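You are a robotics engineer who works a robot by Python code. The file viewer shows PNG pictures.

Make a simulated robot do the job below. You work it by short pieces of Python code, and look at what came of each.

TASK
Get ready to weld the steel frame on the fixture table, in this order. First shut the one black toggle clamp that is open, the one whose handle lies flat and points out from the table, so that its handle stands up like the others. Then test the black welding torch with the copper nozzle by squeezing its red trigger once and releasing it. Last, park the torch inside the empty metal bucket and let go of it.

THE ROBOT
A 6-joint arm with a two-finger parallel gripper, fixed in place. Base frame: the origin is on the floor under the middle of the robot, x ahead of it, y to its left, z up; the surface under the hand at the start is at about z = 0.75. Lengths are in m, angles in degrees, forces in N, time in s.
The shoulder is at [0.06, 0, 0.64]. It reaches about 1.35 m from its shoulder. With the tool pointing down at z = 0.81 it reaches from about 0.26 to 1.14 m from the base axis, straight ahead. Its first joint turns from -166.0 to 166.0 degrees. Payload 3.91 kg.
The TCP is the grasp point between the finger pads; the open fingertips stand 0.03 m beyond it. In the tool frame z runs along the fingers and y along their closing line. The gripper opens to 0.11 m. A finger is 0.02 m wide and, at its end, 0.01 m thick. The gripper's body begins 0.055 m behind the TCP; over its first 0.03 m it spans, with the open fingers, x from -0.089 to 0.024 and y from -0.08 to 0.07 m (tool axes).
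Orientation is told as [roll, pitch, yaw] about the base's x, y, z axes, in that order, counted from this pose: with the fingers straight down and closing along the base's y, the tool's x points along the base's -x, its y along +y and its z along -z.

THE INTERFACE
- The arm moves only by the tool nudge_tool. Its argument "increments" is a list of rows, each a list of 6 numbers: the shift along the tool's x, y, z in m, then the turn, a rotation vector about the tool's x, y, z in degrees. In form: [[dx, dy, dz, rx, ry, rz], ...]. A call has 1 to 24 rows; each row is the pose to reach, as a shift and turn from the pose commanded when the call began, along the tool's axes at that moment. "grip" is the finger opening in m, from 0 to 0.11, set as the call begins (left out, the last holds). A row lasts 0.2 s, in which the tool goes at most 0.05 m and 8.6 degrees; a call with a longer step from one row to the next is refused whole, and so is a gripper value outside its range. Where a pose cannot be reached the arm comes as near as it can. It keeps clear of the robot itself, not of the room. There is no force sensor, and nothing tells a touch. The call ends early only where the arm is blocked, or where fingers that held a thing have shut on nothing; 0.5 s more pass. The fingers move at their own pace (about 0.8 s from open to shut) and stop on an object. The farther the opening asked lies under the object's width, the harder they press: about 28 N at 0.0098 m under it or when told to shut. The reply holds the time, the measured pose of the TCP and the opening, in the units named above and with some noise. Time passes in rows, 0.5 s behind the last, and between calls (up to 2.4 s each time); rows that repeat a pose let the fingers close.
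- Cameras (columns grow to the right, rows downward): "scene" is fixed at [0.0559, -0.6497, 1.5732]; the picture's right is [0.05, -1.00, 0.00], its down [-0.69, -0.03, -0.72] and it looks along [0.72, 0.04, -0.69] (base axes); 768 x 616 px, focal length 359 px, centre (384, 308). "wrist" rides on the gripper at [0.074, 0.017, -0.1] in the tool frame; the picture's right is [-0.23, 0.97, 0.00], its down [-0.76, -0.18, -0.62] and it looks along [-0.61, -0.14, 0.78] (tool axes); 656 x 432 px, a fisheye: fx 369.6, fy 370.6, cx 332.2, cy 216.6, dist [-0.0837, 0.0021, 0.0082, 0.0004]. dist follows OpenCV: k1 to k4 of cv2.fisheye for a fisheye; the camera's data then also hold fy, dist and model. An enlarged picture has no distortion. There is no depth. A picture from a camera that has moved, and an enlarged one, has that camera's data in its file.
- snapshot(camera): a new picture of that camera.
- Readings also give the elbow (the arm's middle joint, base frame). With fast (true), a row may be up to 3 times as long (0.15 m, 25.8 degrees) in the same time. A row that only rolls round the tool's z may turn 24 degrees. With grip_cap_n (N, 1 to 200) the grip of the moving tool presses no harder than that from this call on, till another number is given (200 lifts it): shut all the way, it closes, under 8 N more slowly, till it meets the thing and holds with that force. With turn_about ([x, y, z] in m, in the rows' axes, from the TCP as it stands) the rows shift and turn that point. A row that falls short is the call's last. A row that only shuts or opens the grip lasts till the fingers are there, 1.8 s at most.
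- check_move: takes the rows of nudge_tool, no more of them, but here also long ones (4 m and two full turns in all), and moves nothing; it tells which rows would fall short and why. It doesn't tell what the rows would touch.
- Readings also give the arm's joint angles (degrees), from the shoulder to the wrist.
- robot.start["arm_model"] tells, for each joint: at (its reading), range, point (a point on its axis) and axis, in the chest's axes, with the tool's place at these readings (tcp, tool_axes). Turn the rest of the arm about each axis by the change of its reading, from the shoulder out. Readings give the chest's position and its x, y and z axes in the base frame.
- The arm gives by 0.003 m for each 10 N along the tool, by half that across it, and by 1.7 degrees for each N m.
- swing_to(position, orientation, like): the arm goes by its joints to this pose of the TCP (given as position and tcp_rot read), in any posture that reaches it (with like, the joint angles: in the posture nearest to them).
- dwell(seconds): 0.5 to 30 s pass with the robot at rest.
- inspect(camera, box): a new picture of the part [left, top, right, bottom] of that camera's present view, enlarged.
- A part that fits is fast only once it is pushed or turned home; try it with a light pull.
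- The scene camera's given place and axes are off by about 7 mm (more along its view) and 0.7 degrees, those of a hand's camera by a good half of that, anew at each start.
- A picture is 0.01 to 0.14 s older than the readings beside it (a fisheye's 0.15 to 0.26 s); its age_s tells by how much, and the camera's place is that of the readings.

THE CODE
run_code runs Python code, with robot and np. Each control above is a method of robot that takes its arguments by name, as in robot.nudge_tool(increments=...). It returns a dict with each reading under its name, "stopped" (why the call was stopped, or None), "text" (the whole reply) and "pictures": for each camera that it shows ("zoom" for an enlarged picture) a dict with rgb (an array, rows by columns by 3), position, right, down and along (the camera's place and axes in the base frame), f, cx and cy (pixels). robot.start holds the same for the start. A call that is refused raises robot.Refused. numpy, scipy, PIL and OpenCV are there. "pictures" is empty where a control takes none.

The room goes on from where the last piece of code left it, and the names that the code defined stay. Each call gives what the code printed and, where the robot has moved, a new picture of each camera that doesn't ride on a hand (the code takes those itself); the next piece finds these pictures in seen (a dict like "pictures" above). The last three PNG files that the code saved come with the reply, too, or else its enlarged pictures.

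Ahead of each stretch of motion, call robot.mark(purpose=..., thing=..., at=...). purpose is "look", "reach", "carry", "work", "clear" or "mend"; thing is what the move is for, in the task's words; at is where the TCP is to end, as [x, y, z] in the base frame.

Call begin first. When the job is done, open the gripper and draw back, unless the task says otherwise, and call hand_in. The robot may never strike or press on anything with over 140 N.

Request:
begin()

```text
The code runs in /workdir/runs/start0.
time_s: 0.0
position: [0.5743, -0.1531, 1.2469]
tcp_rot: [0.1, -0.2, -0.1]
gripper_width: 0.1101
joint angles: [16.6, -1.7, 0.0, 72.9, 0.1, 108.6, -16.6]
elbow: [0.0884, -0.0088, 1.2356]
chest position: [0.0617, -0.0002, 0.6404]
chest axes: [[1.0, 0.0004, -0.0027], [-0.0004, 1.0, 0.0005], [0.0027, -0.0005, 1.0]]
at 0 s; pictures: scene
```

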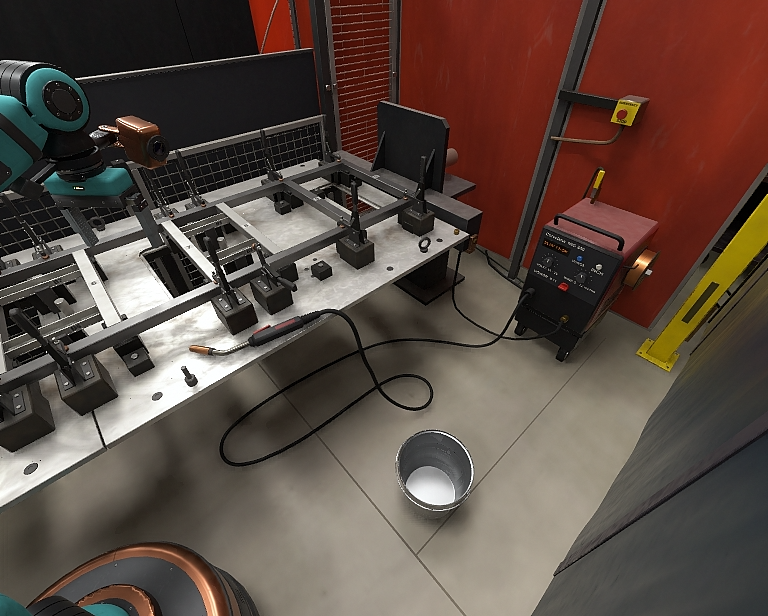

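```python
print(robot.start.keys())
print(robot.start['text'])
print(robot.start['arm_model'])
from PIL import Image
import cv2
def save(p,name):
    Image.fromarray(p['rgb']).save(name)
r=robot.snapshot(camera='wrist')
w0=r['pictures']['wrist']; print({k:v for k,v in w0.items() if k!='rgb'})
save(w0,'w0.png')
s0=robot.start['pictures']['scene']; print({k:v for k,v in s0.items() if k!='rgb'})
r=robot.inspect(camera='scene',box=[160,220,360,380]); z1=r['pictures']['zoom']; save(z1,'z1.png'); print({k:v for k,v in z1.items() if k!='rgb'}, z1['rgb'].shape)
r=robot.inspect(camera='scene',box=[0,280,220,460]); z2=r['pictures']['zoom']; save(z2,'z2.png')
```

```text
dict_keys(['stopped', 'text', 'time_s', 'position', 'tcp_rot', 'gripper_width', 'joint angles', 'elbow', 'chest position', 'chest axes', 'pictures', 'arm_model'])
time_s: 0.0
position: [0.5743, -0.1531, 1.2469]
tcp_rot: [0.1, -0.2, -0.1]
gripper_width: 0.1101
joint angles: [16.6, -1.7, 0.0, 72.9, 0.1, 108.6, -16.6]
elbow: [0.0884, -0.0088, 1.2356]
chest position: [0.0617, -0.0002, 0.6404]
chest axes: [[1.0, 0.0004, -0.0027], [-0.0004, 1.0, 0.0005], [0.0027, -0.0005, 1.0]]
{'at': [16.63, -1.67, 0.0, 72.89, 0.09, 108.58, -16.6], 'range': [[-164.0, 164.0], [-84.0, 118.0], [0.0, 0.0], [2.0, 147.0], [-164.0, 164.0], [-115.0, 115.0], [-172.0, 172.0]], 'point': [[-0.0013, 0.0003, -0.1493], [-0.0017, 0.0003, 0.0007], [-0.0071, 0.0019, 0.1784], [0.0245, -0.0077, 0.5947], [0.1688, -0.0508, 0.6952], [0.5061, -0.1515, 0.8159], [0.5065, -0.1515, 0.7459]], 'axis': [[0.0027, -0.0005, -1.0], [0.2861, 0.9582, 0.0003], [0.0, 0.0, 0.0], [0.2861, 0.9582, 0.0003], [0.9063, -0.2707, 0.3244], [0.2856, 0.9583, 0.0018], [0.0063, 0.0, -1.0]], 'slides': [False, False, False, False, False, False, False], 'tcp': [0.5074, -0.1515, 0.6109], 'tool_axes':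 [[-1.0, 0.0, -0.0063], [0.0, 1.0, 0.0], [0.0063, 0.0, -1.0]]}
{'position': array([ 0.5004, -0.1346,  1.3471]), 'right': array([2.256e-01, 9.742e-01, 8.000e-04]), 'down': array([ 0.7618, -0.1768,  0.6232]), 'along': array([ 0.6073, -0.14  , -0.7821]), 'f': 369.6, 'cx': 332.2, 'cy': 216.6, 'fy': 370.6, 'dist': array([-0.0837,  0.0021,  0.0082,  0.0004]), 'model': 'fisheye', 'age_s': 0.247}
{'position': array([ 0.0559, -0.6497,  1.5732]), 'right': array([ 0.0499, -0.9988,  0.    ]), 'down': array([-0.6891, -0.0344, -0.7238]), 'along': array([ 0.7229,  0.0361, -0.69  ]), 'f': 359.0, 'cx': 384.0, 'cy': 308.0, 'age_s': 0.07}
{'position': array([ 0.0559, -0.6497,  1.5732]), 'right': array([ 0.0499, -0.9988,  0.    ]), 'down': array([-0.6891, -0.0344, -0.7238]), 'along': array([ 0.7229,  0.0361, -0.69  ]), 'f': 1378.4, 'cx': 860.2, 'cy': 338.7, 'age_s': 0.07} (616, 768, 3)
at 0 s; pictures: w0.png, z1.png, z2.png
```

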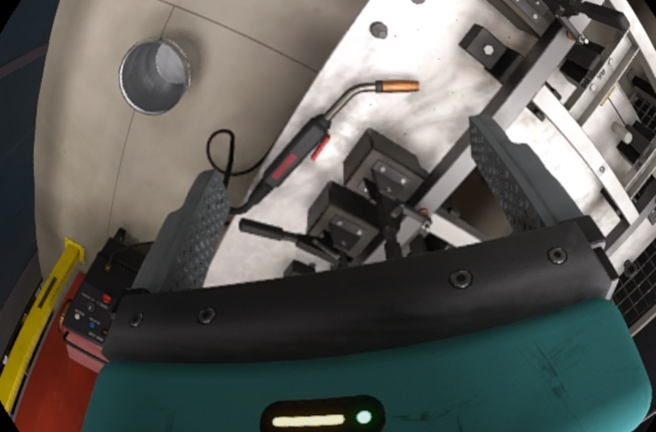

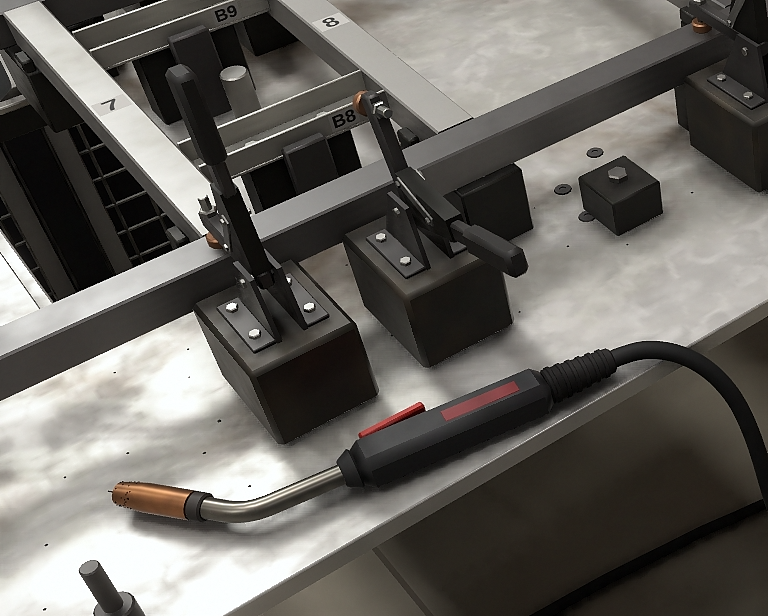

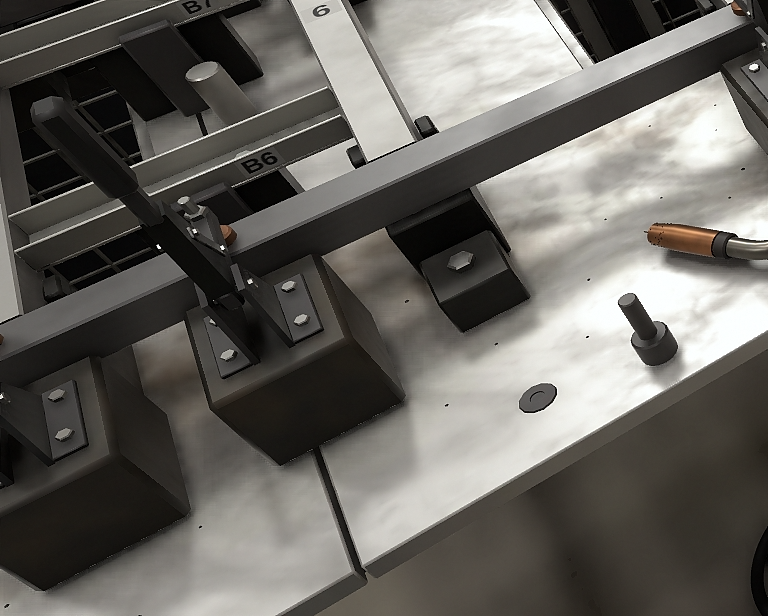

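```python
def zoom(cam,box,name):
    r=robot.inspect(camera=cam,box=box); z=r['pictures']['zoom']; save(z,name); print(name,z['rgb'].shape,{k:v for k,v in z.items() if k!='rgb'}); return z
zc=zoom('scene',[235,235,315,315],'zc.png')
zw1=zoom('wrist',[220,150,400,290],'zw1.png')
zw2=zoom('wrist',[225,60,435,225],'zw2.png')
```

```text
zc.png (616, 768, 3) {'position': array([ 0.0559, -0.6497,  1.5732]), 'right': array([ 0.0499, -0.9988,  0.    ]), 'down': array([-0.6891, -0.0344, -0.7238]), 'along': array([ 0.7229,  0.0361, -0.69  ]), 'f': 2764.1, 'cx': 1223.3, 'cy': 562.1, 'age_s': 0.07}
zw1.png (656, 656, 3) {'position': array([ 0.5004, -0.1346,  1.3471]), 'right': array([2.256e-01, 9.742e-01, 8.000e-04]), 'down': array([ 0.7618, -0.1768,  0.6232]), 'along': array([ 0.6073, -0.14  , -0.7821]), 'f': 1283.5, 'cx': 412.7, 'cy': 315.2, 'age_s': 0.247}
zw2.png (656, 656, 3) {'position': array([ 0.5004, -0.1346,  1.3471]), 'right': array([2.256e-01, 9.742e-01, 8.000e-04]), 'down': array([ 0.7618, -0.1768,  0.6232]), 'along': array([ 0.6073, -0.14  , -0.7821]), 'f': 1024.7, 'cx': 335.4, 'cy': 560.0, 'age_s': 0.247}
at 0 s; pictures: zc.png, zw1.png, zw2.png
```

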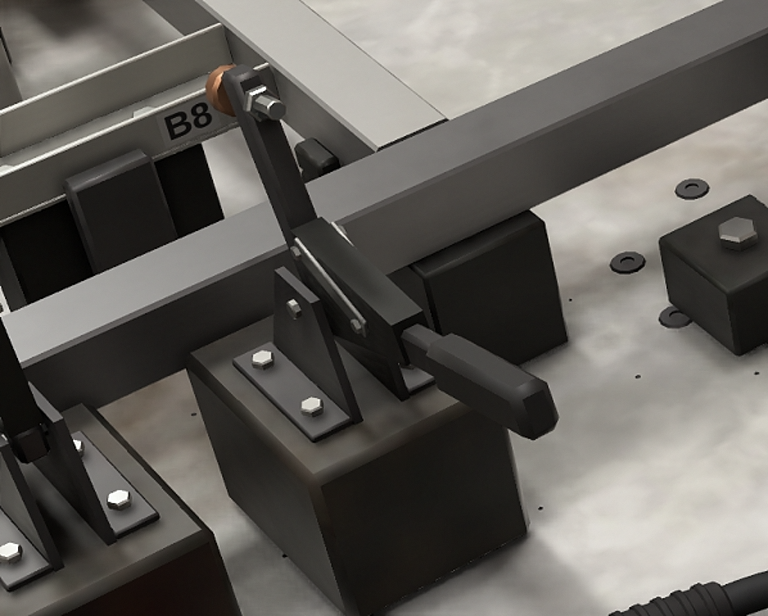

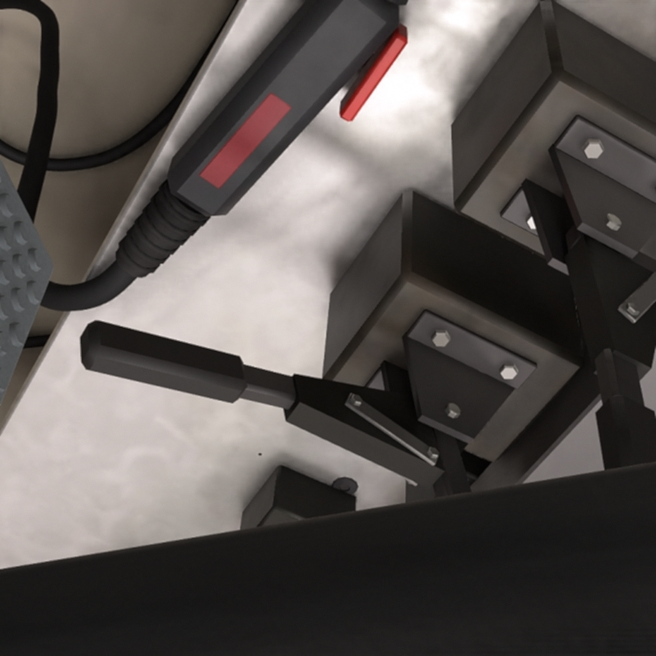

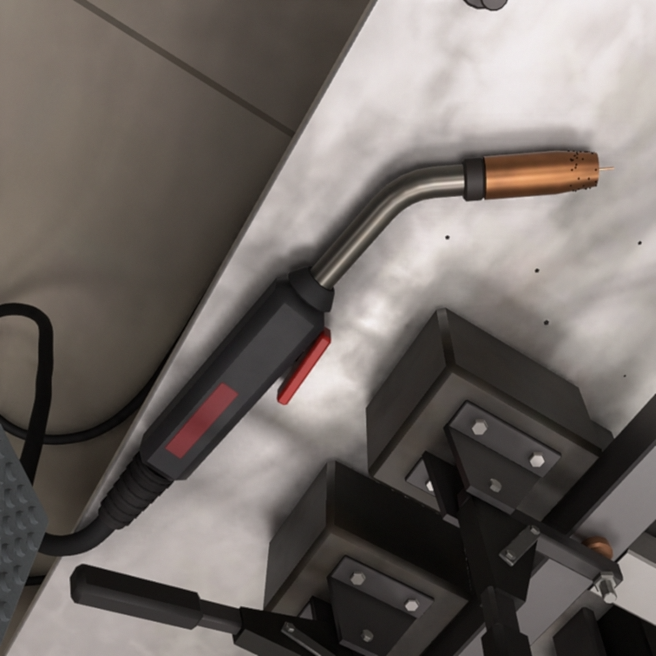

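```python
np.set_printoptions(precision=4,suppress=True,linewidth=150)
def ray(p,u,v):
    if p.get('model')=='fisheye':
        K=np.array([[p['f'],0,p['cx']],[0,p['fy'],p['cy']],[0,0,1]])
        x,y=cv2.fisheye.undistortPoints(np.array([[[u,v]]],float),K,np.array(p['dist'],float)).ravel()
    else:
        x=(u-p['cx'])/p['f']; y=(v-p['cy'])/p['f']
    d=np.array(p['along'])+x*np.array(p['right'])+y*np.array(p['down'])
    return np.array(p['position']),d/np.linalg.norm(d)
def tri(*obs):
    A=np.zeros((3,3));b=np.zeros(3);R=[]
    for p,u,v in obs:
        o,d=ray(p,u,v);M=np.eye(3)-np.outer(d,d);A+=M;b+=M@o;R.append((o,M))
    X=np.linalg.solve(A,b)
    return X,np.array([np.linalg.norm(M@(X-o)) for o,M in R])
def onz(p,u,v,z):
    o,d=ray(p,u,v);return o+d*(z-o[2])/d[2]
def proj(p,X):
    d=np.array(X)-p['position'];c=np.array([d@p['right'],d@p['down'],d@p['along']])
    if p.get('model')=='fisheye':
        K=np.array([[p['f'],0,p['cx']],[0,p['fy'],p['cy']],[0,0,1]])
        return cv2.fisheye.distortPoints(np.array([[c[:2]/c[2]]]),K,np.array(p['dist'],float)).ravel()
    return np.array([p['cx']+p['f']*c[0]/c[2],p['cy']+p['f']*c[1]/c[2]])
for n,a,b in [('boltA',(zc,312,405),(zw1,441,339)),('boltB',(zc,262,357),(zw1,509,371)),('pivot',(zc,293,308),(zw1,453,411)),('linkH',(zc,358,326),(zw1,355,401)),('linkA',(zc,295,249),(zw1,433,455)),('tip',(zc,541,412),(zw1,88,346)),('nozzle',(z1,113,492),(zw2,599,168)),
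 ('nbA',(z1,254,333),(zw2,479,427)),('nbB',(z1,232,306),(zw2,537,460)),('lab1',(z1,446,421),(zw2,223,382)),('lab2',(z1,441,409),(zw2,238,392)),('lab3',(z1,519,392),(zw2,166,448)),('lab4',(z1,514,381),(zw2,181,458)),('trigEnd',(z1,423,405),(zw2,283,402)),('trigRoot',(z1,361,434),(zw2,328,335))]:
    print(n,*tri(a,b))
zn=zoom('scene',[185,228,275,338],'zn.png')
zt=zoom('scene',[235,295,335,365],'zt.png')
zb=zoom('scene',[380,415,490,530],'zb.png')
```

```text
boltA [ 0.9336 -0.2185  0.8116] [0.0018 0.0018]
boltB [ 0.9653 -0.1869  0.8106] [0.0018 0.0018]
pivot [ 0.9479 -0.216   0.8534] [0.0024 0.0024]
linkH [ 0.9111 -0.2584  0.8747] [0.0022 0.0022]
linkA [ 0.9434 -0.2262  0.8879] [0.0023 0.0023]
tip [ 0.8251 -0.358   0.9062] [0.0017 0.0017]
nozzle [ 0.7236 -0.0294  0.7409] [0.0013 0.0013]
nbA [ 0.8357 -0.1226  0.8117] [0.0002 0.0002]
nbB [ 0.8694 -0.0907  0.809 ] [0.0003 0.0003]
lab1 [ 0.7985 -0.2777  0.7569] [0.0003 0.0003]
lab2 [ 0.8082 -0.2707  0.7587] [0.0011 0.0011]
lab3 [ 0.8365 -0.3292  0.7563] [0.002 0.002]
lab4 [ 0.8471 -0.3222  0.757 ] [0.001 0.001]
trigEnd [ 0.83   -0.2466  0.7411] [0.0004 0.0004]
trigRoot [ 0.7896 -0.2065  0.7447] [0.0018 0.0018]
zn.png (616, 768, 3) {'position': array([ 0.0559, -0.6497,  1.5732]), 'right': array([ 0.0499, -0.9988,  0.    ]), 'down': array([-0.6891, -0.0344, -0.7238]), 'along': array([ 0.7229,  0.0361, -0.69  ]), 'f': 2010.2, 'cx': 1246.4, 'cy': 448.0, 'age_s': 0.07}
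zt.png (616, 768, 3) {'position': array([ 0.0559, -0.6497,  1.5732]), 'right': array([ 0.0499, -0.9988,  0.    ]), 'down': array([-0.6891, -0.0344, -0.7238]), 'along': array([ 0.7229,  0.0361, -0.69  ]), 'f': 2756.9, 'cx': 1144.3, 'cy': 139.0, 'age_s': 0.07}
zb.png (616, 768, 3) {'position': array([ 0.0559, -0.6497,  1.5732]), 'right': array([ 0.0499, -0.9988,  0.    ]), 'down': array([-0.6891, -0.0344, -0.7238]), 'along': array([ 0.7229,  0.0361, -0.69  ]), 'f': 1922.8, 'cx': 110.8, 'cy': -573.1, 'age_s': 0.07}
at 0 s; pictures: zn.png, zt.png, zb.png
```

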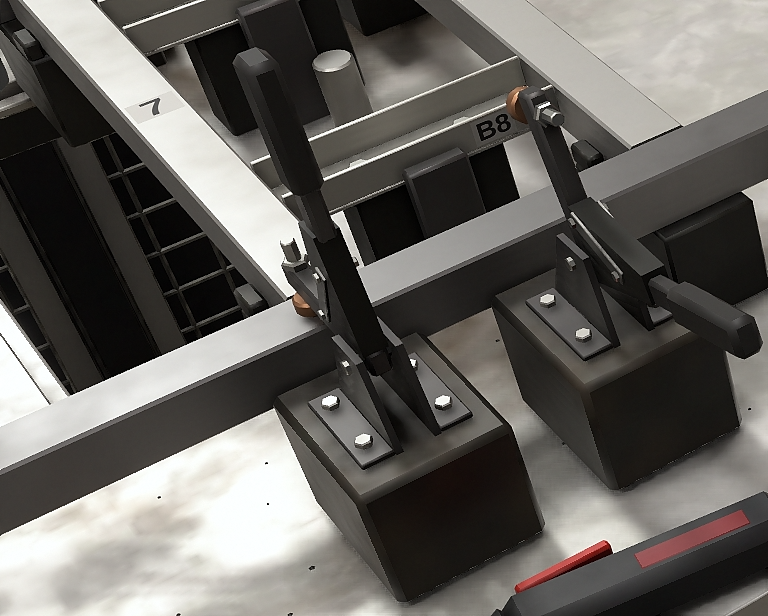

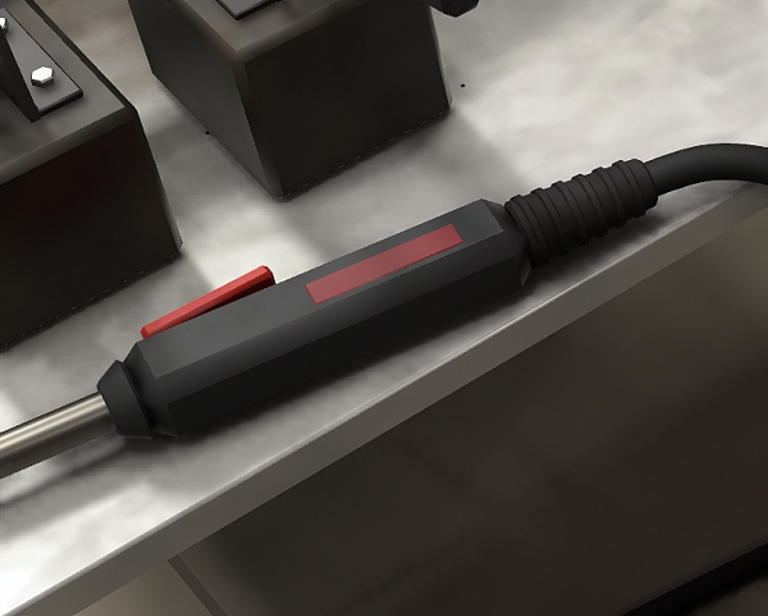

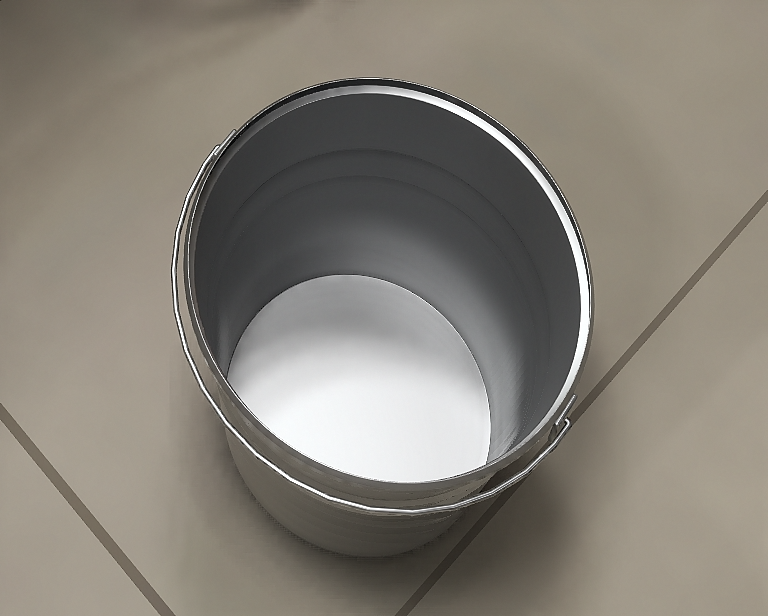

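```python
zn2=zoom('scene',[195,262,255,322],'zn2.png')
zw3=zoom('wrist',[340,150,450,260],'zw3.png')
zo=zoom('scene',[320,140,450,275],'zo.png')
```

```text
zn2.png (616, 768, 3) {'position': array([ 0.0559, -0.6497,  1.5732]), 'right': array([ 0.0499, -0.9988,  0.    ]), 'down': array([-0.6891, -0.0344, -0.7238]), 'along': array([ 0.7229,  0.0361, -0.69  ]), 'f': 3685.4, 'cx': 2016.4, 'cy': 472.3, 'age_s': 0.07}
zw3.png (656, 656, 3) {'position': array([ 0.5004, -0.1346,  1.3471]), 'right': array([0.2256, 0.9742, 0.0008]), 'down': array([ 0.7618, -0.1768,  0.6232]), 'along': array([ 0.6073, -0.14  , -0.7821]), 'f': 2071.0, 'cx': -43.6, 'cy': 397.3, 'age_s': 0.247}
zo.png (616, 768, 3) {'position': array([ 0.0559, -0.6497,  1.5732]), 'right': array([ 0.0499, -0.9988,  0.    ]), 'down': array([-0.6891, -0.0344, -0.7238]), 'along': array([ 0.7229,  0.0361, -0.69  ]), 'f': 1638.0, 'cx': 379.4, 'cy': 766.6, 'age_s': 0.07}
at 0 s; pictures: zn2.png, zw3.png, zo.png
```

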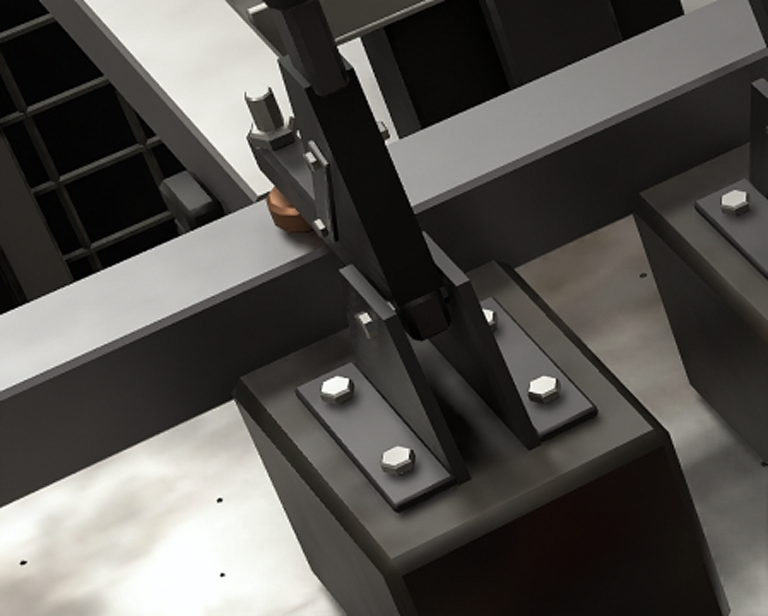

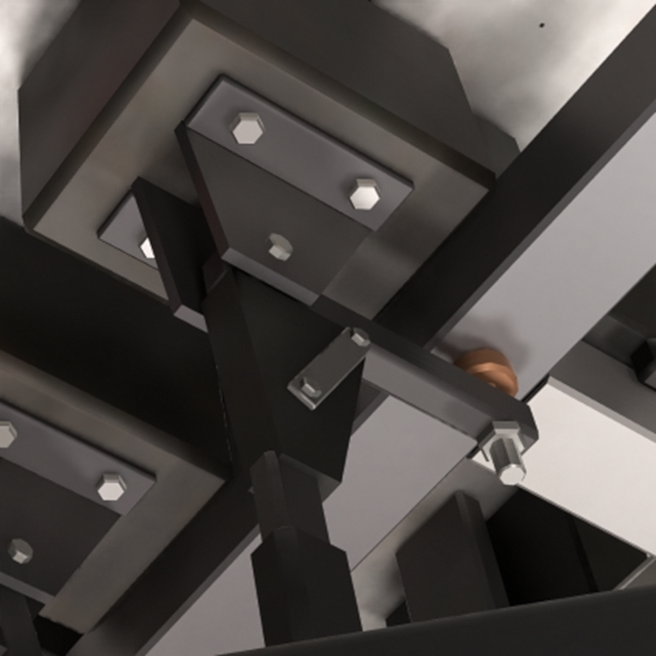

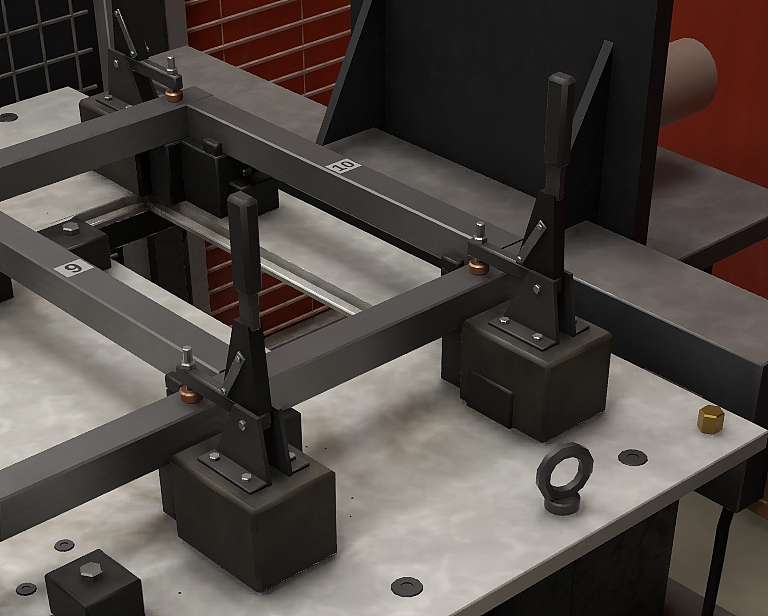

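```python
P={}
for n,a,b in [('nA',(zn2,397,458),(zw3,246,129)),('nB',(zn2,337,386),(zw3,365,195)),('nPiv',(zn2,363,321),(zw3,280,249)),('nLH',(zn2,311,159),(zw3,309,388)),('nLA',(zn2,319,226),(zw3,360,338)),('nSp',(zn2,259,94),(zw3,513,475)),('nGrip',(zn,306,188),(zw3,300,550)),
 ('A',(zc,312,405),(zw1,441,339)),('B',(zc,262,357),(zw1,509,371)),('Piv',(zc,293,308),(zw1,453,411)),('LH',(zc,358,326),(zw1,355,401)),('LA',(zc,295,249),(zw1,433,455)),('tip',(zc,541,412),(zw1,88,346)),('grip',(zc,440,360),(zw1,243,379))]:
    P[n],e=tri(a,b); print(n,P[n],e)
a=np.radians(45.3);U=np.array([np.cos(a),np.sin(a),0]);V=np.array([-U[1],U[0],0]);Z=np.array([0,0,1.])
B=np.array([U,V,Z])
for n in P:
    o=P['nPiv'] if n[0]=='n' else P['Piv']
    l=B@(P[n]-o);print(n,l,round(np.hypot(l[0],l[2]),4),round(np.degrees(np.arctan2(l[2],-l[0])),1))
nA2=onz(zn2,544,386,P['nA'][2]);print('nA2',nA2,B@(nA2-P['nPiv']))
def onplane(p,u,v,p0,n):
    o,d=ray(p,u,v);return o+d*((p0-o)@n)/(d@n)
mid=(nA2+P['nA'])/2
t=onplane(zn,252,58,mid,V);print('ntip',t,B@(t-P['nPiv']))
zwb=zoom('wrist',[105,25,205,125],'zwb.png')
```

```text
nA [ 0.8361 -0.1228  0.8111] [0.0001 0.0001]
nB [ 0.87   -0.0903  0.808 ] [0.0002 0.0002]
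nPiv [ 0.852  -0.1196  0.8524] [0.0003 0.0003]
nLH [ 0.8588 -0.1195  0.9085] [0.0005 0.0005]
nLA [ 0.8772 -0.1015  0.8675] [0.0006 0.0006]
nSp [ 0.9346 -0.0621  0.8722] [0.0015 0.0015]
nGrip [ 0.8647 -0.1298  0.9629] [0.0011 0.0011]
A [ 0.9336 -0.2185  0.8116] [0.0018 0.0018]
B [ 0.9653 -0.1869  0.8106] [0.0018 0.0018]
Piv [ 0.9479 -0.216   0.8534] [0.0024 0.0024]
LH [ 0.9111 -0.2584  0.8747] [0.0022 0.0022]
LA [ 0.9434 -0.2262  0.8879] [0.0023 0.0023]
tip [ 0.8251 -0.358   0.9062] [0.0017 0.0017]
grip [ 0.8749 -0.3036  0.8877] [0.0015 0.0015]
nA [-0.0134  0.009  -0.0413] 0.0434 -72.0
nB [ 0.0335  0.0078 -0.0444] 0.0556 -127.1
nPiv [0. 0. 0.] 0.0 180.0
nLH [ 0.0048 -0.0048  0.0561] 0.0563 94.9
nLA [ 0.0306 -0.0052  0.0151] 0.0341 153.8
nSp [ 0.099  -0.0183  0.0199] 0.1009 168.7
nGrip [ 0.0017 -0.0163  0.1105] 0.1106 90.9
A [-0.0119  0.0084 -0.0417] 0.0434 -74.1
B [ 0.0329  0.008  -0.0427] 0.0539 -127.6
Piv [0. 0. 0.] 0.0 180.0
LH [-0.056  -0.0037  0.0213] 0.06 20.8
LA [-0.0104 -0.004   0.0346] 0.0361 73.2
tip [-0.1874 -0.0127  0.0528] 0.1947 15.7
grip [-0.1136 -0.0097  0.0344] 0.1187 16.8
nA2 [ 0.8702 -0.1561  0.8111] [-0.0131 -0.0386 -0.0413]
ntip [ 0.8646 -0.1278  1.0389] [ 0.0031 -0.0148  0.1866]
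zwb.png (656, 656, 3) {'position': array([ 0.5004, -0.1346,  1.3471]), 'right': array([0.2256, 0.9742, 0.0008]), 'down': array([ 0.7618, -0.1768,  0.6232]), 'along': array([ 0.6073, -0.14  , -0.7821]), 'f': 1311.0, 'cx': 1144.4, 'cy': 984.7, 'age_s': 0.247}
at 0 s; pictures: zwb.png
```

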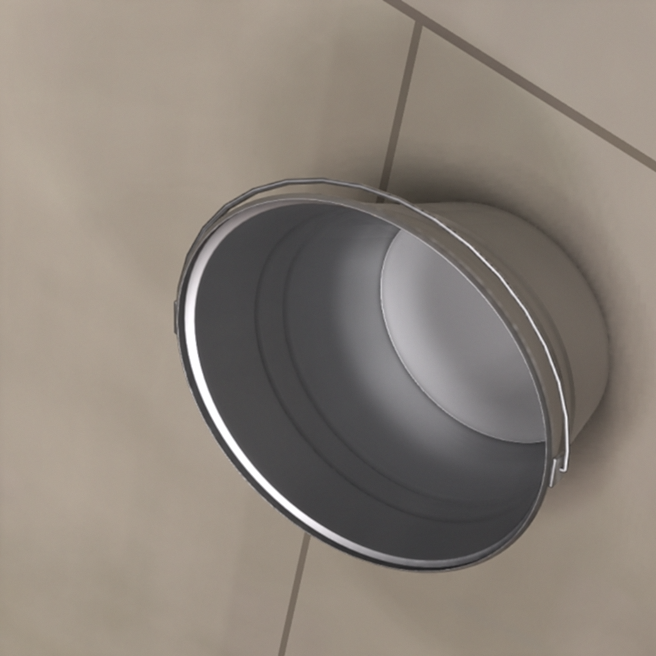

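```python
from scipy.optimize import least_squares
rim=[(zb,u,v) for u,v in [(370,77),(300,90),(240,130),(200,195),(186,265),(200,345),(250,415),(330,468),(415,484),(490,467),(555,415),(592,300),(570,205),(510,130),(440,88)]]+[(zwb,u,v) for u,v in [(300,198),(230,215),(190,260),(177,320),(200,410),(260,495),(340,553),(430,572),(510,545),(547,480),(540,380),(480,285),(400,223)]]
def res(x): return [np.linalg.norm(onz(p,u,v,x[2])[:2]-x[:2])-x[3] for p,u,v in rim]
s=least_squares(res,[.6,-.8,.28,.14]);print(s.x,np.abs(s.fun).max())
bk=s.x
bot=[(zb,u,v) for u,v in [(345,274),(280,293),(240,340),(229,375),(420,298),(470,355),(491,430)]]+[(zwb,u,v) for u,v in [(398,232),(381,290),(400,360),(460,420),(530,442)]]
def res2(x): return [np.linalg.norm(onz(p,u,v,x[2])[:2]-x[:2])-x[3] for p,u,v in bot]
s=least_squares(res2,[.6,-.8,.0,.11]);print(s.x,np.abs(s.fun).max())
print('lugs',tri((zb,563,425),(zwb,176,318)),tri((zb,225,142),(zwb,556,473)))
for n,a,b in [('neck root',(zt,105,410),(zw2,320,278)),('boot end',(zt,655,178),(zw2,108,520)),('boot start',(zt,520,228),(zw2,155,470)),('noz back',(z1,192,506),(zw2,483,179)),('wire',(z1,107,491),(zw2,613,168)),('trig end',(zt,268,268),(zw2,283,402)),('trig root',(zt,143,331),(zw2,327,333)),
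 ('l1',(zt,315,304),(zw1,274,93)),('l2',(zt,305,286),(zw1,292,106)),('l3',(zt,463,241),(zw1,200,176)),('l4',(zt,453,223),(zw1,219,189)),('blk corner',(zt,280,197),(zw1,408,190)),('blk corner2',(z1,282,443),(zw2,443,308))]:
    P[n],e=tri(a,b);print(n,P[n],e)
zw4=zoom('wrist',[245,105,345,205],'zw4.png')
zg=zoom('scene',[200,290,560,480],'zg.png')
zwd=zoom('scene',[505,185,675,365],'zwd.png')
```

```text
[ 0.6423 -0.8183  0.2057  0.1433] 0.006399339102193813
[ 0.6438 -0.8203 -0.0589  0.1042] 0.006112054095743141
lugs (array([ 0.5498, -0.9338,  0.197 ]), array([0.0078, 0.0078])) (array([ 0.7322, -0.7027,  0.197 ]), array([0.0026, 0.0026]))
neck root [ 0.7513 -0.2021  0.741 ] [0.0003 0.0003]
boot end [ 0.8958 -0.3966  0.74  ] [0.0014 0.0014]
boot start [ 0.8589 -0.3466  0.7446] [0.0018 0.0018]
noz back [ 0.7153 -0.0954  0.7383] [0.0008 0.0008]
wire [ 0.7273 -0.021   0.7368] [0.0017 0.0017]
trig end [ 0.8291 -0.2463  0.7437] [0.0001 0.0001]
trig root [ 0.7872 -0.2066  0.7465] [0.0018 0.0018]
l1 [ 0.7996 -0.277   0.7558] [0.0005 0.0005]
l2 [ 0.8092 -0.2701  0.7557] [0.0003 0.0003]
l3 [ 0.8369 -0.3295  0.7579] [0.0013 0.0013]
l4 [ 0.8478 -0.3226  0.7569] [0.0012 0.0012]
blk corner [ 0.8954 -0.2281  0.7199] [0.001 0.001]
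blk corner2 [ 0.7987 -0.1313  0.7204] [0.0011 0.0011]
zw4.png (656, 656, 3) {'position': array([ 0.5004, -0.1346,  1.3471]), 'right': array([0.2256, 0.9742, 0.0008]), 'down': array([ 0.7618, -0.1768,  0.6232]), 'along': array([ 0.6073, -0.14  , -0.7821]), 'f': 2262.4, 'cx': 571.5, 'cy': 726.6, 'age_s': 0.247}
zg.png (616, 768, 3) {'position': array([ 0.0559, -0.6497,  1.5732]), 'right': array([ 0.0499, -0.9988,  0.    ]), 'down': array([-0.6891, -0.0344, -0.7238]), 'along': array([ 0.7229,  0.0361, -0.69  ]), 'f': 765.8, 'cx': 392.5, 'cy': 143.7, 'age_s': 0.07}
zwd.png (616, 768, 3) {'position': array([ 0.0559, -0.6497,  1.5732]), 'right': array([ 0.0499, -0.9988,  0.    ]), 'down': array([-0.6891, -0.0344, -0.7238]), 'along': array([ 0.7229,  0.0361, -0.69  ]), 'f': 1228.5, 'cx': -321.0, 'cy': 420.9, 'age_s': 0.07}
at 0 s; pictures: zw4.png, zg.png, zwd.png
```

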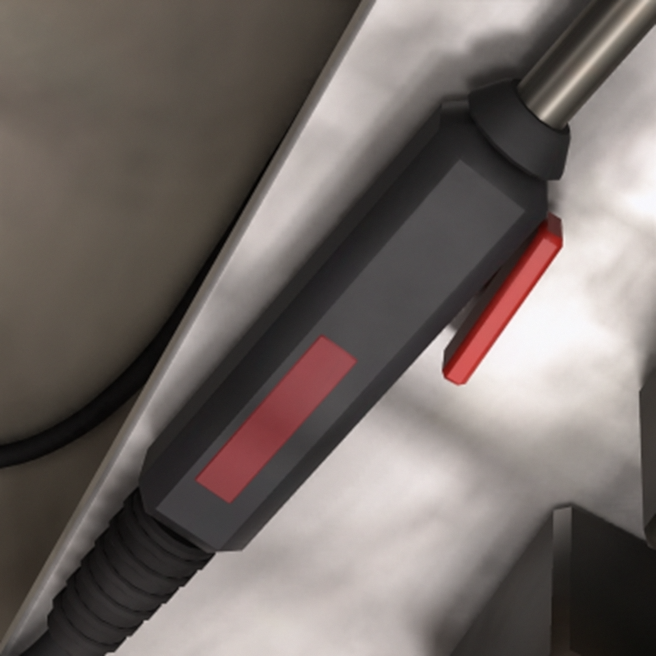

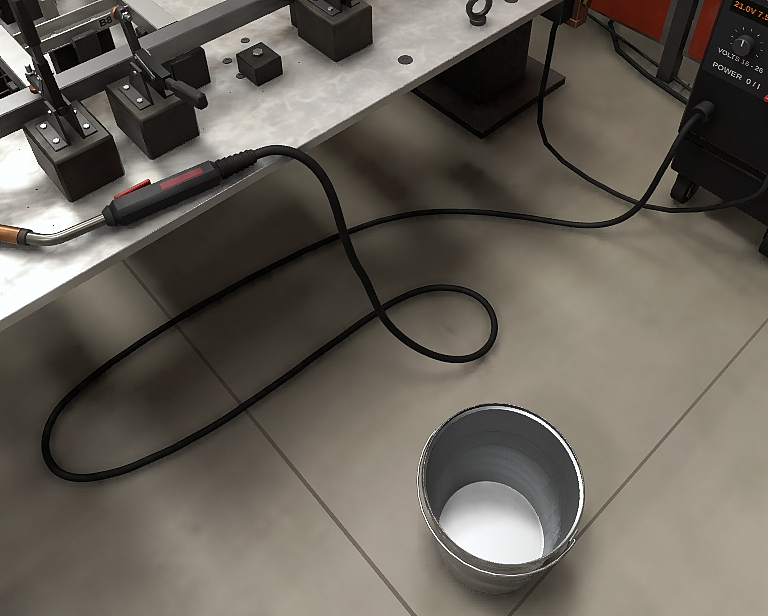

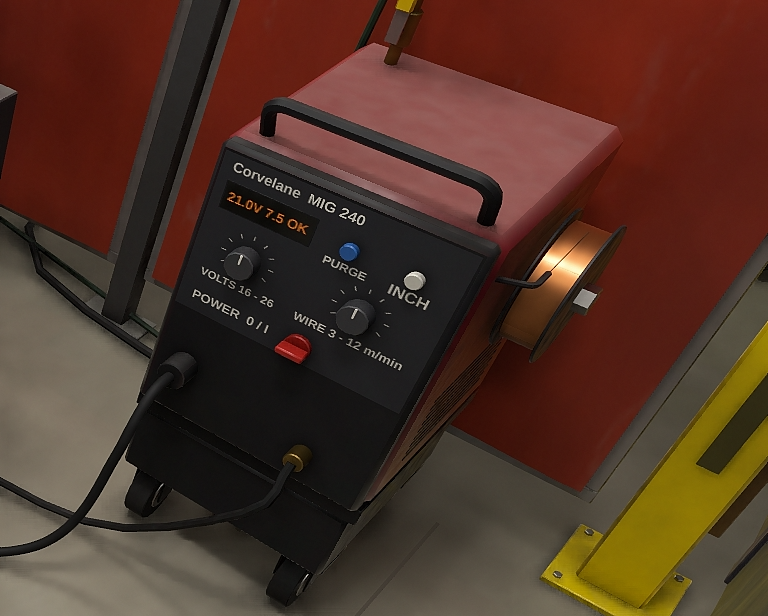

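```python
zgr=zoom('scene',[0,50,220,270],'zgr.png')
print(proj(zgr,[0.5743,-0.1531,1.2469]),proj(zgr,[0.5743,-0.1531-.055,1.2169]),proj(zgr,[0.5743,-0.1531+.055,1.2169]),proj(zgr,w0['position']))
zf=zoom('scene',[230,340,620,616],'zf.png')
zwf=zoom('wrist',[80,0,330,250],'zwf.png')
```

```text
zgr.png (616, 768, 3) {'position': array([ 0.0559, -0.6497,  1.5732]), 'right': array([ 0.0499, -0.9988,  0.    ]), 'down': array([-0.6891, -0.0344, -0.7238]), 'along': array([ 0.7229,  0.0361, -0.69  ]), 'f': 1005.1, 'cx': 1075.2, 'cy': 722.4, 'age_s': 0.07}
[310.3667 497.6747] [419.5941 541.5557] [251.2521 536.739 ] [ 77.4606 397.3741]
zf.png (616, 768, 3) {'position': array([ 0.0559, -0.6497,  1.5732]), 'right': array([ 0.0499, -0.9988,  0.    ]), 'down': array([-0.6891, -0.0344, -0.7238]), 'along': array([ 0.7229,  0.0361, -0.69  ]), 'f': 706.9, 'cx': 303.3, 'cy': 9.5, 'age_s': 0.07}
zwf.png (656, 656, 3) {'position': array([ 0.5004, -0.1346,  1.3471]), 'right': array([0.2256, 0.9742, 0.0008]), 'down': array([ 0.7618, -0.1768,  0.6232]), 'along': array([ 0.6073, -0.14  , -0.7821]), 'f': 601.3, 'cx': 659.3, 'cy': 575.9, 'age_s': 0.247}
at 0 s; pictures: zgr.png, zf.png, zwf.png
```

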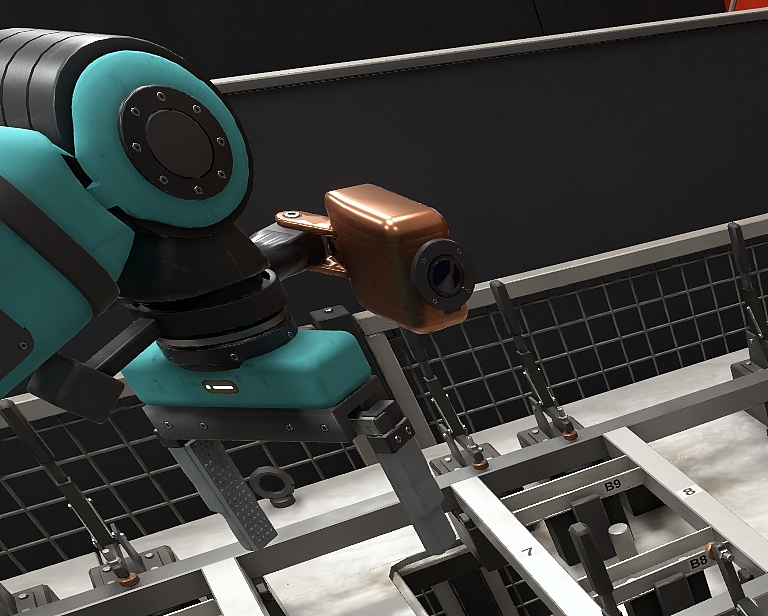

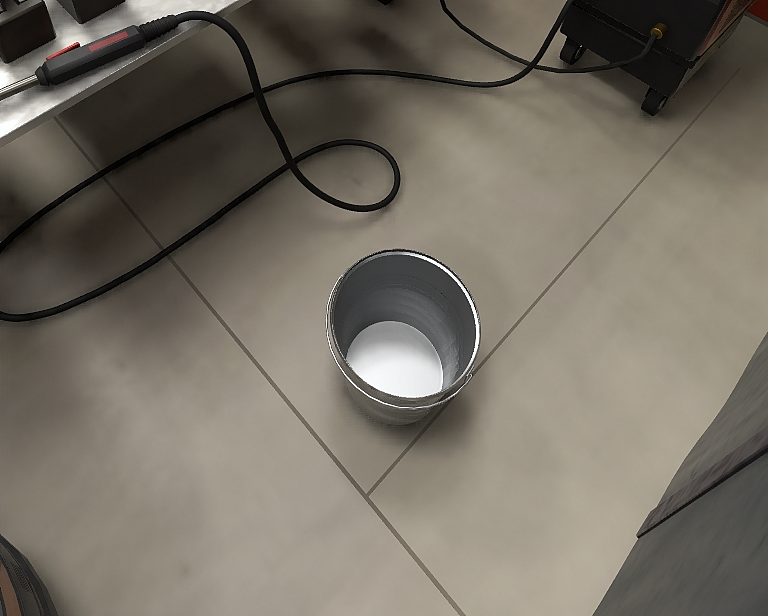

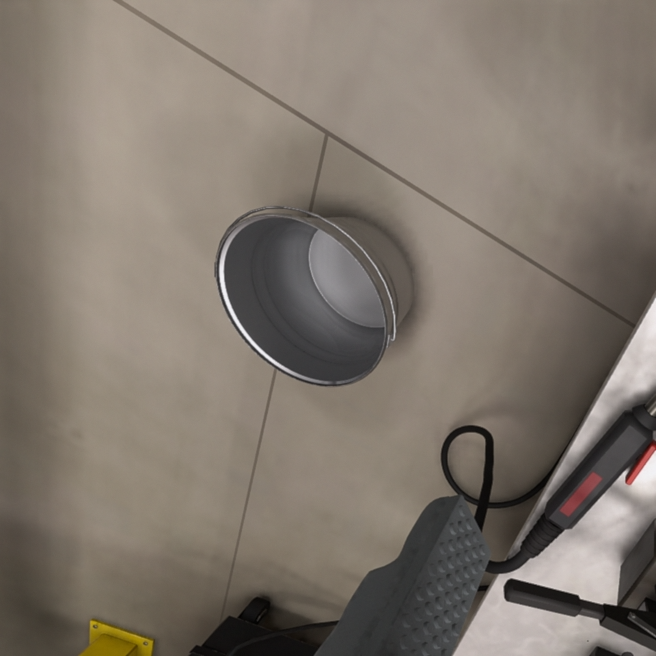

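```python
zg2=zoom('scene',[45,165,175,269],'zg2.png')
zwl=zoom('wrist',[110,150,260,340],'zwl.png')
zwr=zoom('wrist',[440,100,600,300],'zwr.png')
for i in range(5):
    r=robot.snapshot(camera='wrist');print({k:v for k,v in r.items() if k not in('pictures','text')},r['pictures']['wrist']['position'],r['pictures']['wrist']['along'])
```

```text
zg2.png (616, 768, 3) {'position': array([ 0.0559, -0.6497,  1.5732]), 'right': array([ 0.0499, -0.9988,  0.    ]), 'down': array([-0.6891, -0.0344, -0.7238]), 'along': array([ 0.7229,  0.0361, -0.69  ]), 'f': 2120.7, 'cx': 2002.7, 'cy': 845.6, 'age_s': 0.07}
zwl.png (656, 656, 3) {'position': array([ 0.5004, -0.1346,  1.3471]), 'right': array([0.2256, 0.9742, 0.0008]), 'down': array([ 0.7618, -0.1768,  0.6232]), 'along': array([ 0.6073, -0.14  , -0.7821]), 'f': 1025.3, 'cx': 820.5, 'cy': 223.0, 'age_s': 0.247}
zwr.png (656, 656, 3) {'position': array([ 0.5004, -0.1346,  1.3471]), 'right': array([0.2256, 0.9742, 0.0008]), 'down': array([ 0.7618, -0.1768,  0.6232]), 'along': array([ 0.6073, -0.14  , -0.7821]), 'f': 880.8, 'cx': -252.0, 'cy': 387.4, 'age_s': 0.247}
{'stopped': None, 'taken': ''} [ 0.5004 -0.1346  1.3471] [ 0.6073 -0.14   -0.7821]
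{'stopped': None, 'taken': ''} [ 0.5004 -0.1346  1.3471] [ 0.6073 -0.14   -0.7821]
{'stopped': None, 'taken': ''} [ 0.5004 -0.1346  1.3471] [ 0.6073 -0.14   -0.7821]
{'stopped': None, 'taken': ''} [ 0.5004 -0.1346  1.3471] [ 0.6073 -0.14   -0.7821]
{'stopped': None, 'taken': ''} [ 0.5004 -0.1346  1.3471] [ 0.6073 -0.14   -0.7821]
at 0 s; pictures: zg2.png, zwl.png, zwr.png
```

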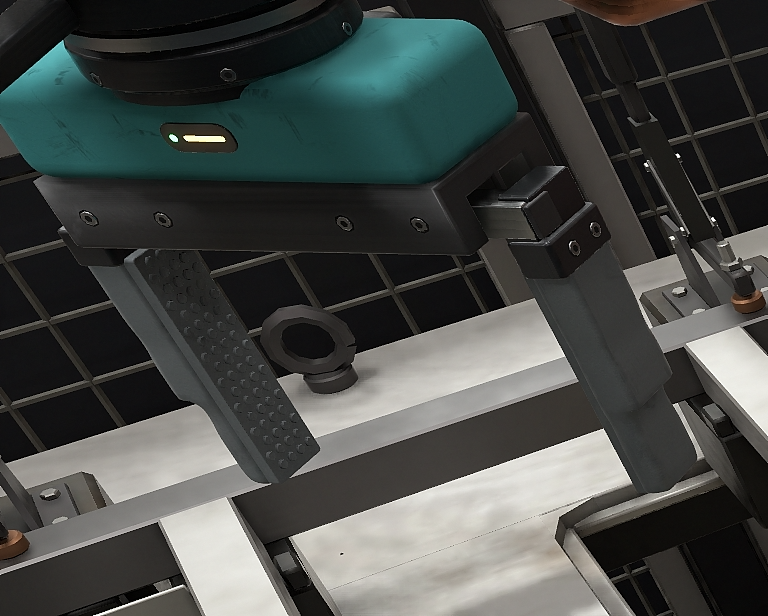

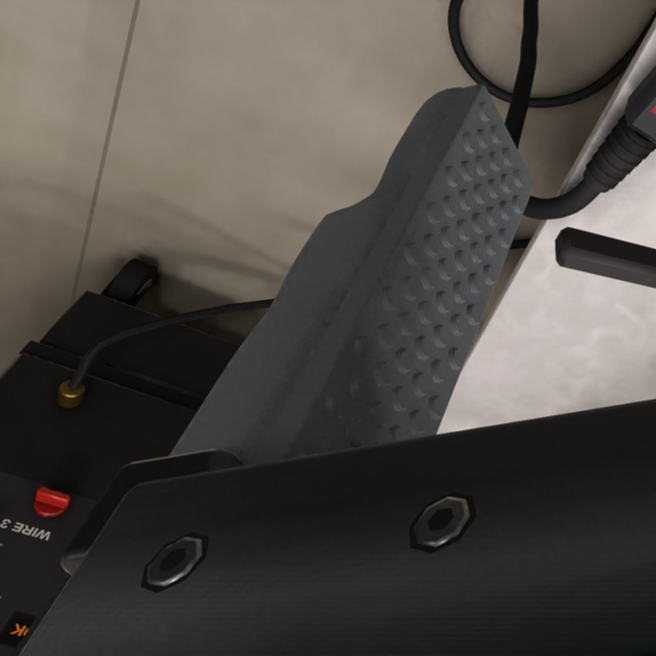

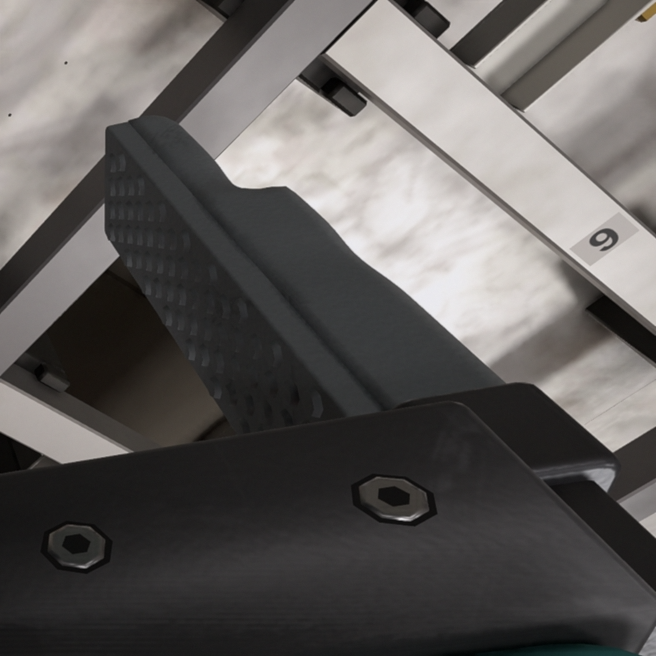

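```python
from scipy.spatial.transform import Rotation as Rot
R0=np.diag([-1.,1,-1])
def rpy2R(rpy): return Rot.from_euler('xyz',rpy,degrees=True).as_matrix()@R0
def R2rpy(R): return Rot.from_matrix(R@R0.T).as_euler('xyz',degrees=True)
def ortho(M):
    u,_,vt=np.linalg.svd(M);return u@vt
def camR(p): return ortho(np.array([p['right'],p['down'],p['along']]).T)
st=robot.start
Rt0=ortho(np.array(st['chest axes']).T@np.array(st['arm_model']['tool_axes']).T)
print(R2rpy(Rt0))
Rt0=rpy2R(st['tcp_rot']);pt0=np.array(st['position'])
Mw_R=Rt0.T@camR(w0);Mw_p=Rt0.T@(w0['position']-pt0);print(Mw_R,Mw_p)
shots=[w0]   # wrist camera poses
def shot_of(p):
    for i,s in enumerate(shots):
        if np.allclose(s['position'],p['position'],atol=2e-5): return i
    return -1
W={ 'nA':[(zn2,397,458),(zw3,246,129)],'nB':[(zn2,337,386),(zw3,365,195)],'nPiv':[(zn2,363,321),(zw3,280,249)],'nLH':[(zn2,311,159),(zw3,309,388)],'nSp':[(zn2,259,94),(zw3,513,475)],
 'A':[(zc,312,405),(zw1,441,339)],'B':[(zc,262,357),(zw1,509,371)],'Piv':[(zc,293,308),(zw1,453,411)],'LH':[(zc,358,326),(zw1,355,401)],'LA':[(zc,295,249),(zw1,433,455)],'tip':[(zc,541,412),(zw1,88,346)],
 'l1':[(zt,315,304),(zw4,322,335)],'l2':[(zt,305,286),(zw4,357,360)],'l3':[(zt,463,241),(zw4,196,481)],'l4':[(zt,453,223),(zw4,230,504)],'wire':[(z1,107,491),(zw2,613,168)],
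 'floorJ':[(zf,367,495),(zwb,419,21)],'brass':[(zwd,297,458),(zwl,70,394)],'redsw':[(zwd,293,348),(zwl,52,500)]}
T={ 'fpn':[(0,zg2,281,483),(0,zwr,106,127)],'fpf':[(0,zg2,319,448),(0,zwr,106,236)],'fmn':[(0,zwl,484,85)],'fmf':[(0,zwl,533,188)],
 's1':[(0,zg2,89,218),(0,zwr,394,499)],'s2':[(0,zg2,162,219),(0,zwr,77,546)],'s3':[(0,zg2,345,223),(0,zwl,442,521)],'s4':[(0,zg2,419,225),(0,zwl,175,561)]}
rv=lambda v:Rot.from_rotvec(v).as_matrix()
def cam_pose(p,x):
    i=shot_of(p)
    if i<0 and np.allclose(p['position'],s0['position']):
        return s0['position']+camR(s0)@x[0:3], camR(s0)@rv(x[3:6])
    pt,Rt=tool_pose(p,x,i)
    return pt+Rt@(Mw_p+x[6:9]),Rt@Mw_R@rv(x[9:12])
def tool_pose(p,x,i):
    Rt=camR(p)@Mw_R.T;pt=p['position']-Rt@Mw_p
    if i>=0:
        d=x[19+6*i:25+6*i];return pt+d[:3],Rt@rv(d[3:])
    return pt,Rt
def fix(p,x=None):
    x=XB if x is None else x
    o,R=cam_pose(p,x);q=dict(p);q.update(position=o,right=R[:,0],down=R[:,1],along=R[:,2]);return q
def local_dir(p,u,v):
    q=dict(p);q.update(position=np.zeros(3),right=np.array([1.,0,0]),down=np.array([0,1.,0]),along=np.array([0,0,1.]));return ray(q,u,v)[1]
def BA():
    global XB,PW
    names=list(W);n0=19+6*len(shots)
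    x0=np.zeros(n0+3*len(names));x0[12:19]=[.0095,.055,.03,.024,.05,.028,-.065]
    for k,n in enumerate(names): x0[n0+3*k:n0+3*k+3]=tri(*W[n])[0]
    Wd={n:[(shot_of(p),local_dir(p,u,v),max(.0008,1.5/p['f'])) for p,u,v in W[n]] for n in W}
    Td={n:[(i,shot_of(p),local_dir(p,u,v)) for i,p,u,v in T[n]] for n in T}
    def f(x):
        r=list(x[0:3]/[.004,.004,.008])+list(x[3:6]/np.radians(.45))+list(x[6:9]/.003)+list(x[9:12]/np.radians(.28))
        w,h,e,sx,sa,sb,sz=x[12:19];r+=[(w-.0095)/.001,(h-.055)/.0005,(e-.03)/.002]
        cams={-1:cam_pose(s0,x)};tools={}
        for i in range(len(shots)):
            d=x[19+6*i:25+6*i];r+=list(d[:3]/.0006)+list(d[3:]/np.radians(.1));cams[i]=cam_pose(shots[i],x);tools[i]=tool_pose(shots[i],x,i)
        X={n:x[n0+3*k:n0+3*k+3] for k,n in enumerate(names)}
        for n in names:
            for i,d,sg in Wd[n]:
                o,R=cams[i];c=R.T@(X[n]-o);r+=list((c/np.linalg.norm(c)-d)/sg)
        TP={'fpn':[w,h,e],'fpf':[-w,h,e],'fmn':[w,-h,e],'fmf':[-w,-h,e],'s1':[sx,sa,sz],'s2':[sx,sb,sz],'s3':[sx,-sb,sz],'s4':[sx,-sa,sz]}
        for n in T:
            for it,i,d in Td[n]:
                pt,Rt=tools[it];o,R=cams[i];c=R.T@(pt+Rt@TP[n]-o);L=np.linalg.norm(c);r+=list((c/L-d)/max(.0008,.0005/L))
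        r+=[X['floorJ'][2]/.002,(X['A'][2]-X['nA'][2])/.001,(X['B'][2]-X['nB'][2])/.001,(X['A'][2]-X['B'][2])/.001]
        return np.array(r)
    s=least_squares(f,x0,x_scale=.001);XB=s.x
    print('cost',s.cost,len(s.fun),'max',np.abs(s.fun).max());print('scene',XB[:3],np.degrees(XB[3:6]),'wrist',XB[6:9],np.degrees(XB[9:12]),'tool',XB[12:19])
    PW={n:XB[n0+3*k:n0+3*k+3] for k,n in enumerate(names)}
    for n in names: print(n,PW[n],tri(*[(fix(p),u,v) for p,u,v in W[n]])[1])
BA()
def fitb():
    for obs,x0 in((rim,[.6,-.8,.28,.14]),(bot,[.6,-.8,0,.1])):
        ob=[(fix(p),u,v) for p,u,v in obs]
        s=least_squares(lambda x:[np.linalg.norm(onz(p,u,v,x[2])[:2]-x[:2])-x[3] for p,u,v in ob],x0);print(s.x,np.abs(s.fun).max())
fitb()
```

```text
[ 0.0287 -0.2063  0.0228]
[[-0.2239 -0.7643 -0.6048]
 [ 0.9746 -0.1744 -0.1403]
 [ 0.0017 -0.6208  0.7839]] [ 0.0736  0.0185 -0.1004]
cost 10.888478638560468 181 max 1.7467556123165855
scene [-0.0042  0.0047 -0.0022] [ 0.5331 -0.2008  0.0616] wrist [ 0.0007 -0.0052 -0.0033] [ 0.408  -0.3652  0.0875] tool [ 0.0097  0.0552  0.0308  0.0232  0.0455  0.0251 -0.0618]
nA [ 0.8122 -0.1314  0.8419] [0.0001 0.0001]
nB [ 0.8422 -0.1012  0.8417] [0.0004 0.0004]
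nPiv [ 0.8266 -0.1286  0.8825] [0.0001 0.0001]
nLH [ 0.8327 -0.1285  0.9365] [0. 0.]
nSp [ 0.901  -0.0759  0.9059] [0.0003 0.0003]
A [ 0.9059 -0.223   0.8418] [0.0001 0.0001]
B [ 0.9352 -0.1931  0.8418] [0.0003 0.0003]
Piv [ 0.9199 -0.2205  0.8816] [0.0002 0.0002]
LH [ 0.8865 -0.2609  0.9001] [0.0003 0.0003]
LA [ 0.9162 -0.2301  0.9141] [0.0001 0.0001]
tip [ 0.807  -0.3568  0.9269] [0.0004 0.0004]
l1 [ 0.779  -0.2797  0.7858] [0.0001 0.0001]
l2 [ 0.7893 -0.2726  0.7849] [0.0001 0.0001]
l3 [ 0.8163 -0.3297  0.7859] [0.0002 0.0002]
l4 [ 0.8267 -0.3229  0.785 ] [0. 0.]
wire [ 0.709  -0.0336  0.7696] [0.0002 0.0002]
floorJ [ 0.401  -0.7417  0.0001] [0.0008 0.0008]
brass [ 1.3264 -1.4506  0.3436] [0.0001 0.0001]
redsw [ 1.3705 -1.4045  0.5054] [0.0015 0.0015]
[ 0.6263 -0.8007  0.2571  0.138 ] 0.002386475340496741
[ 0.6261 -0.801   0.0054  0.1013] 0.0012762807253748898
at 0 s; pictures: none, as the robot has not moved
```

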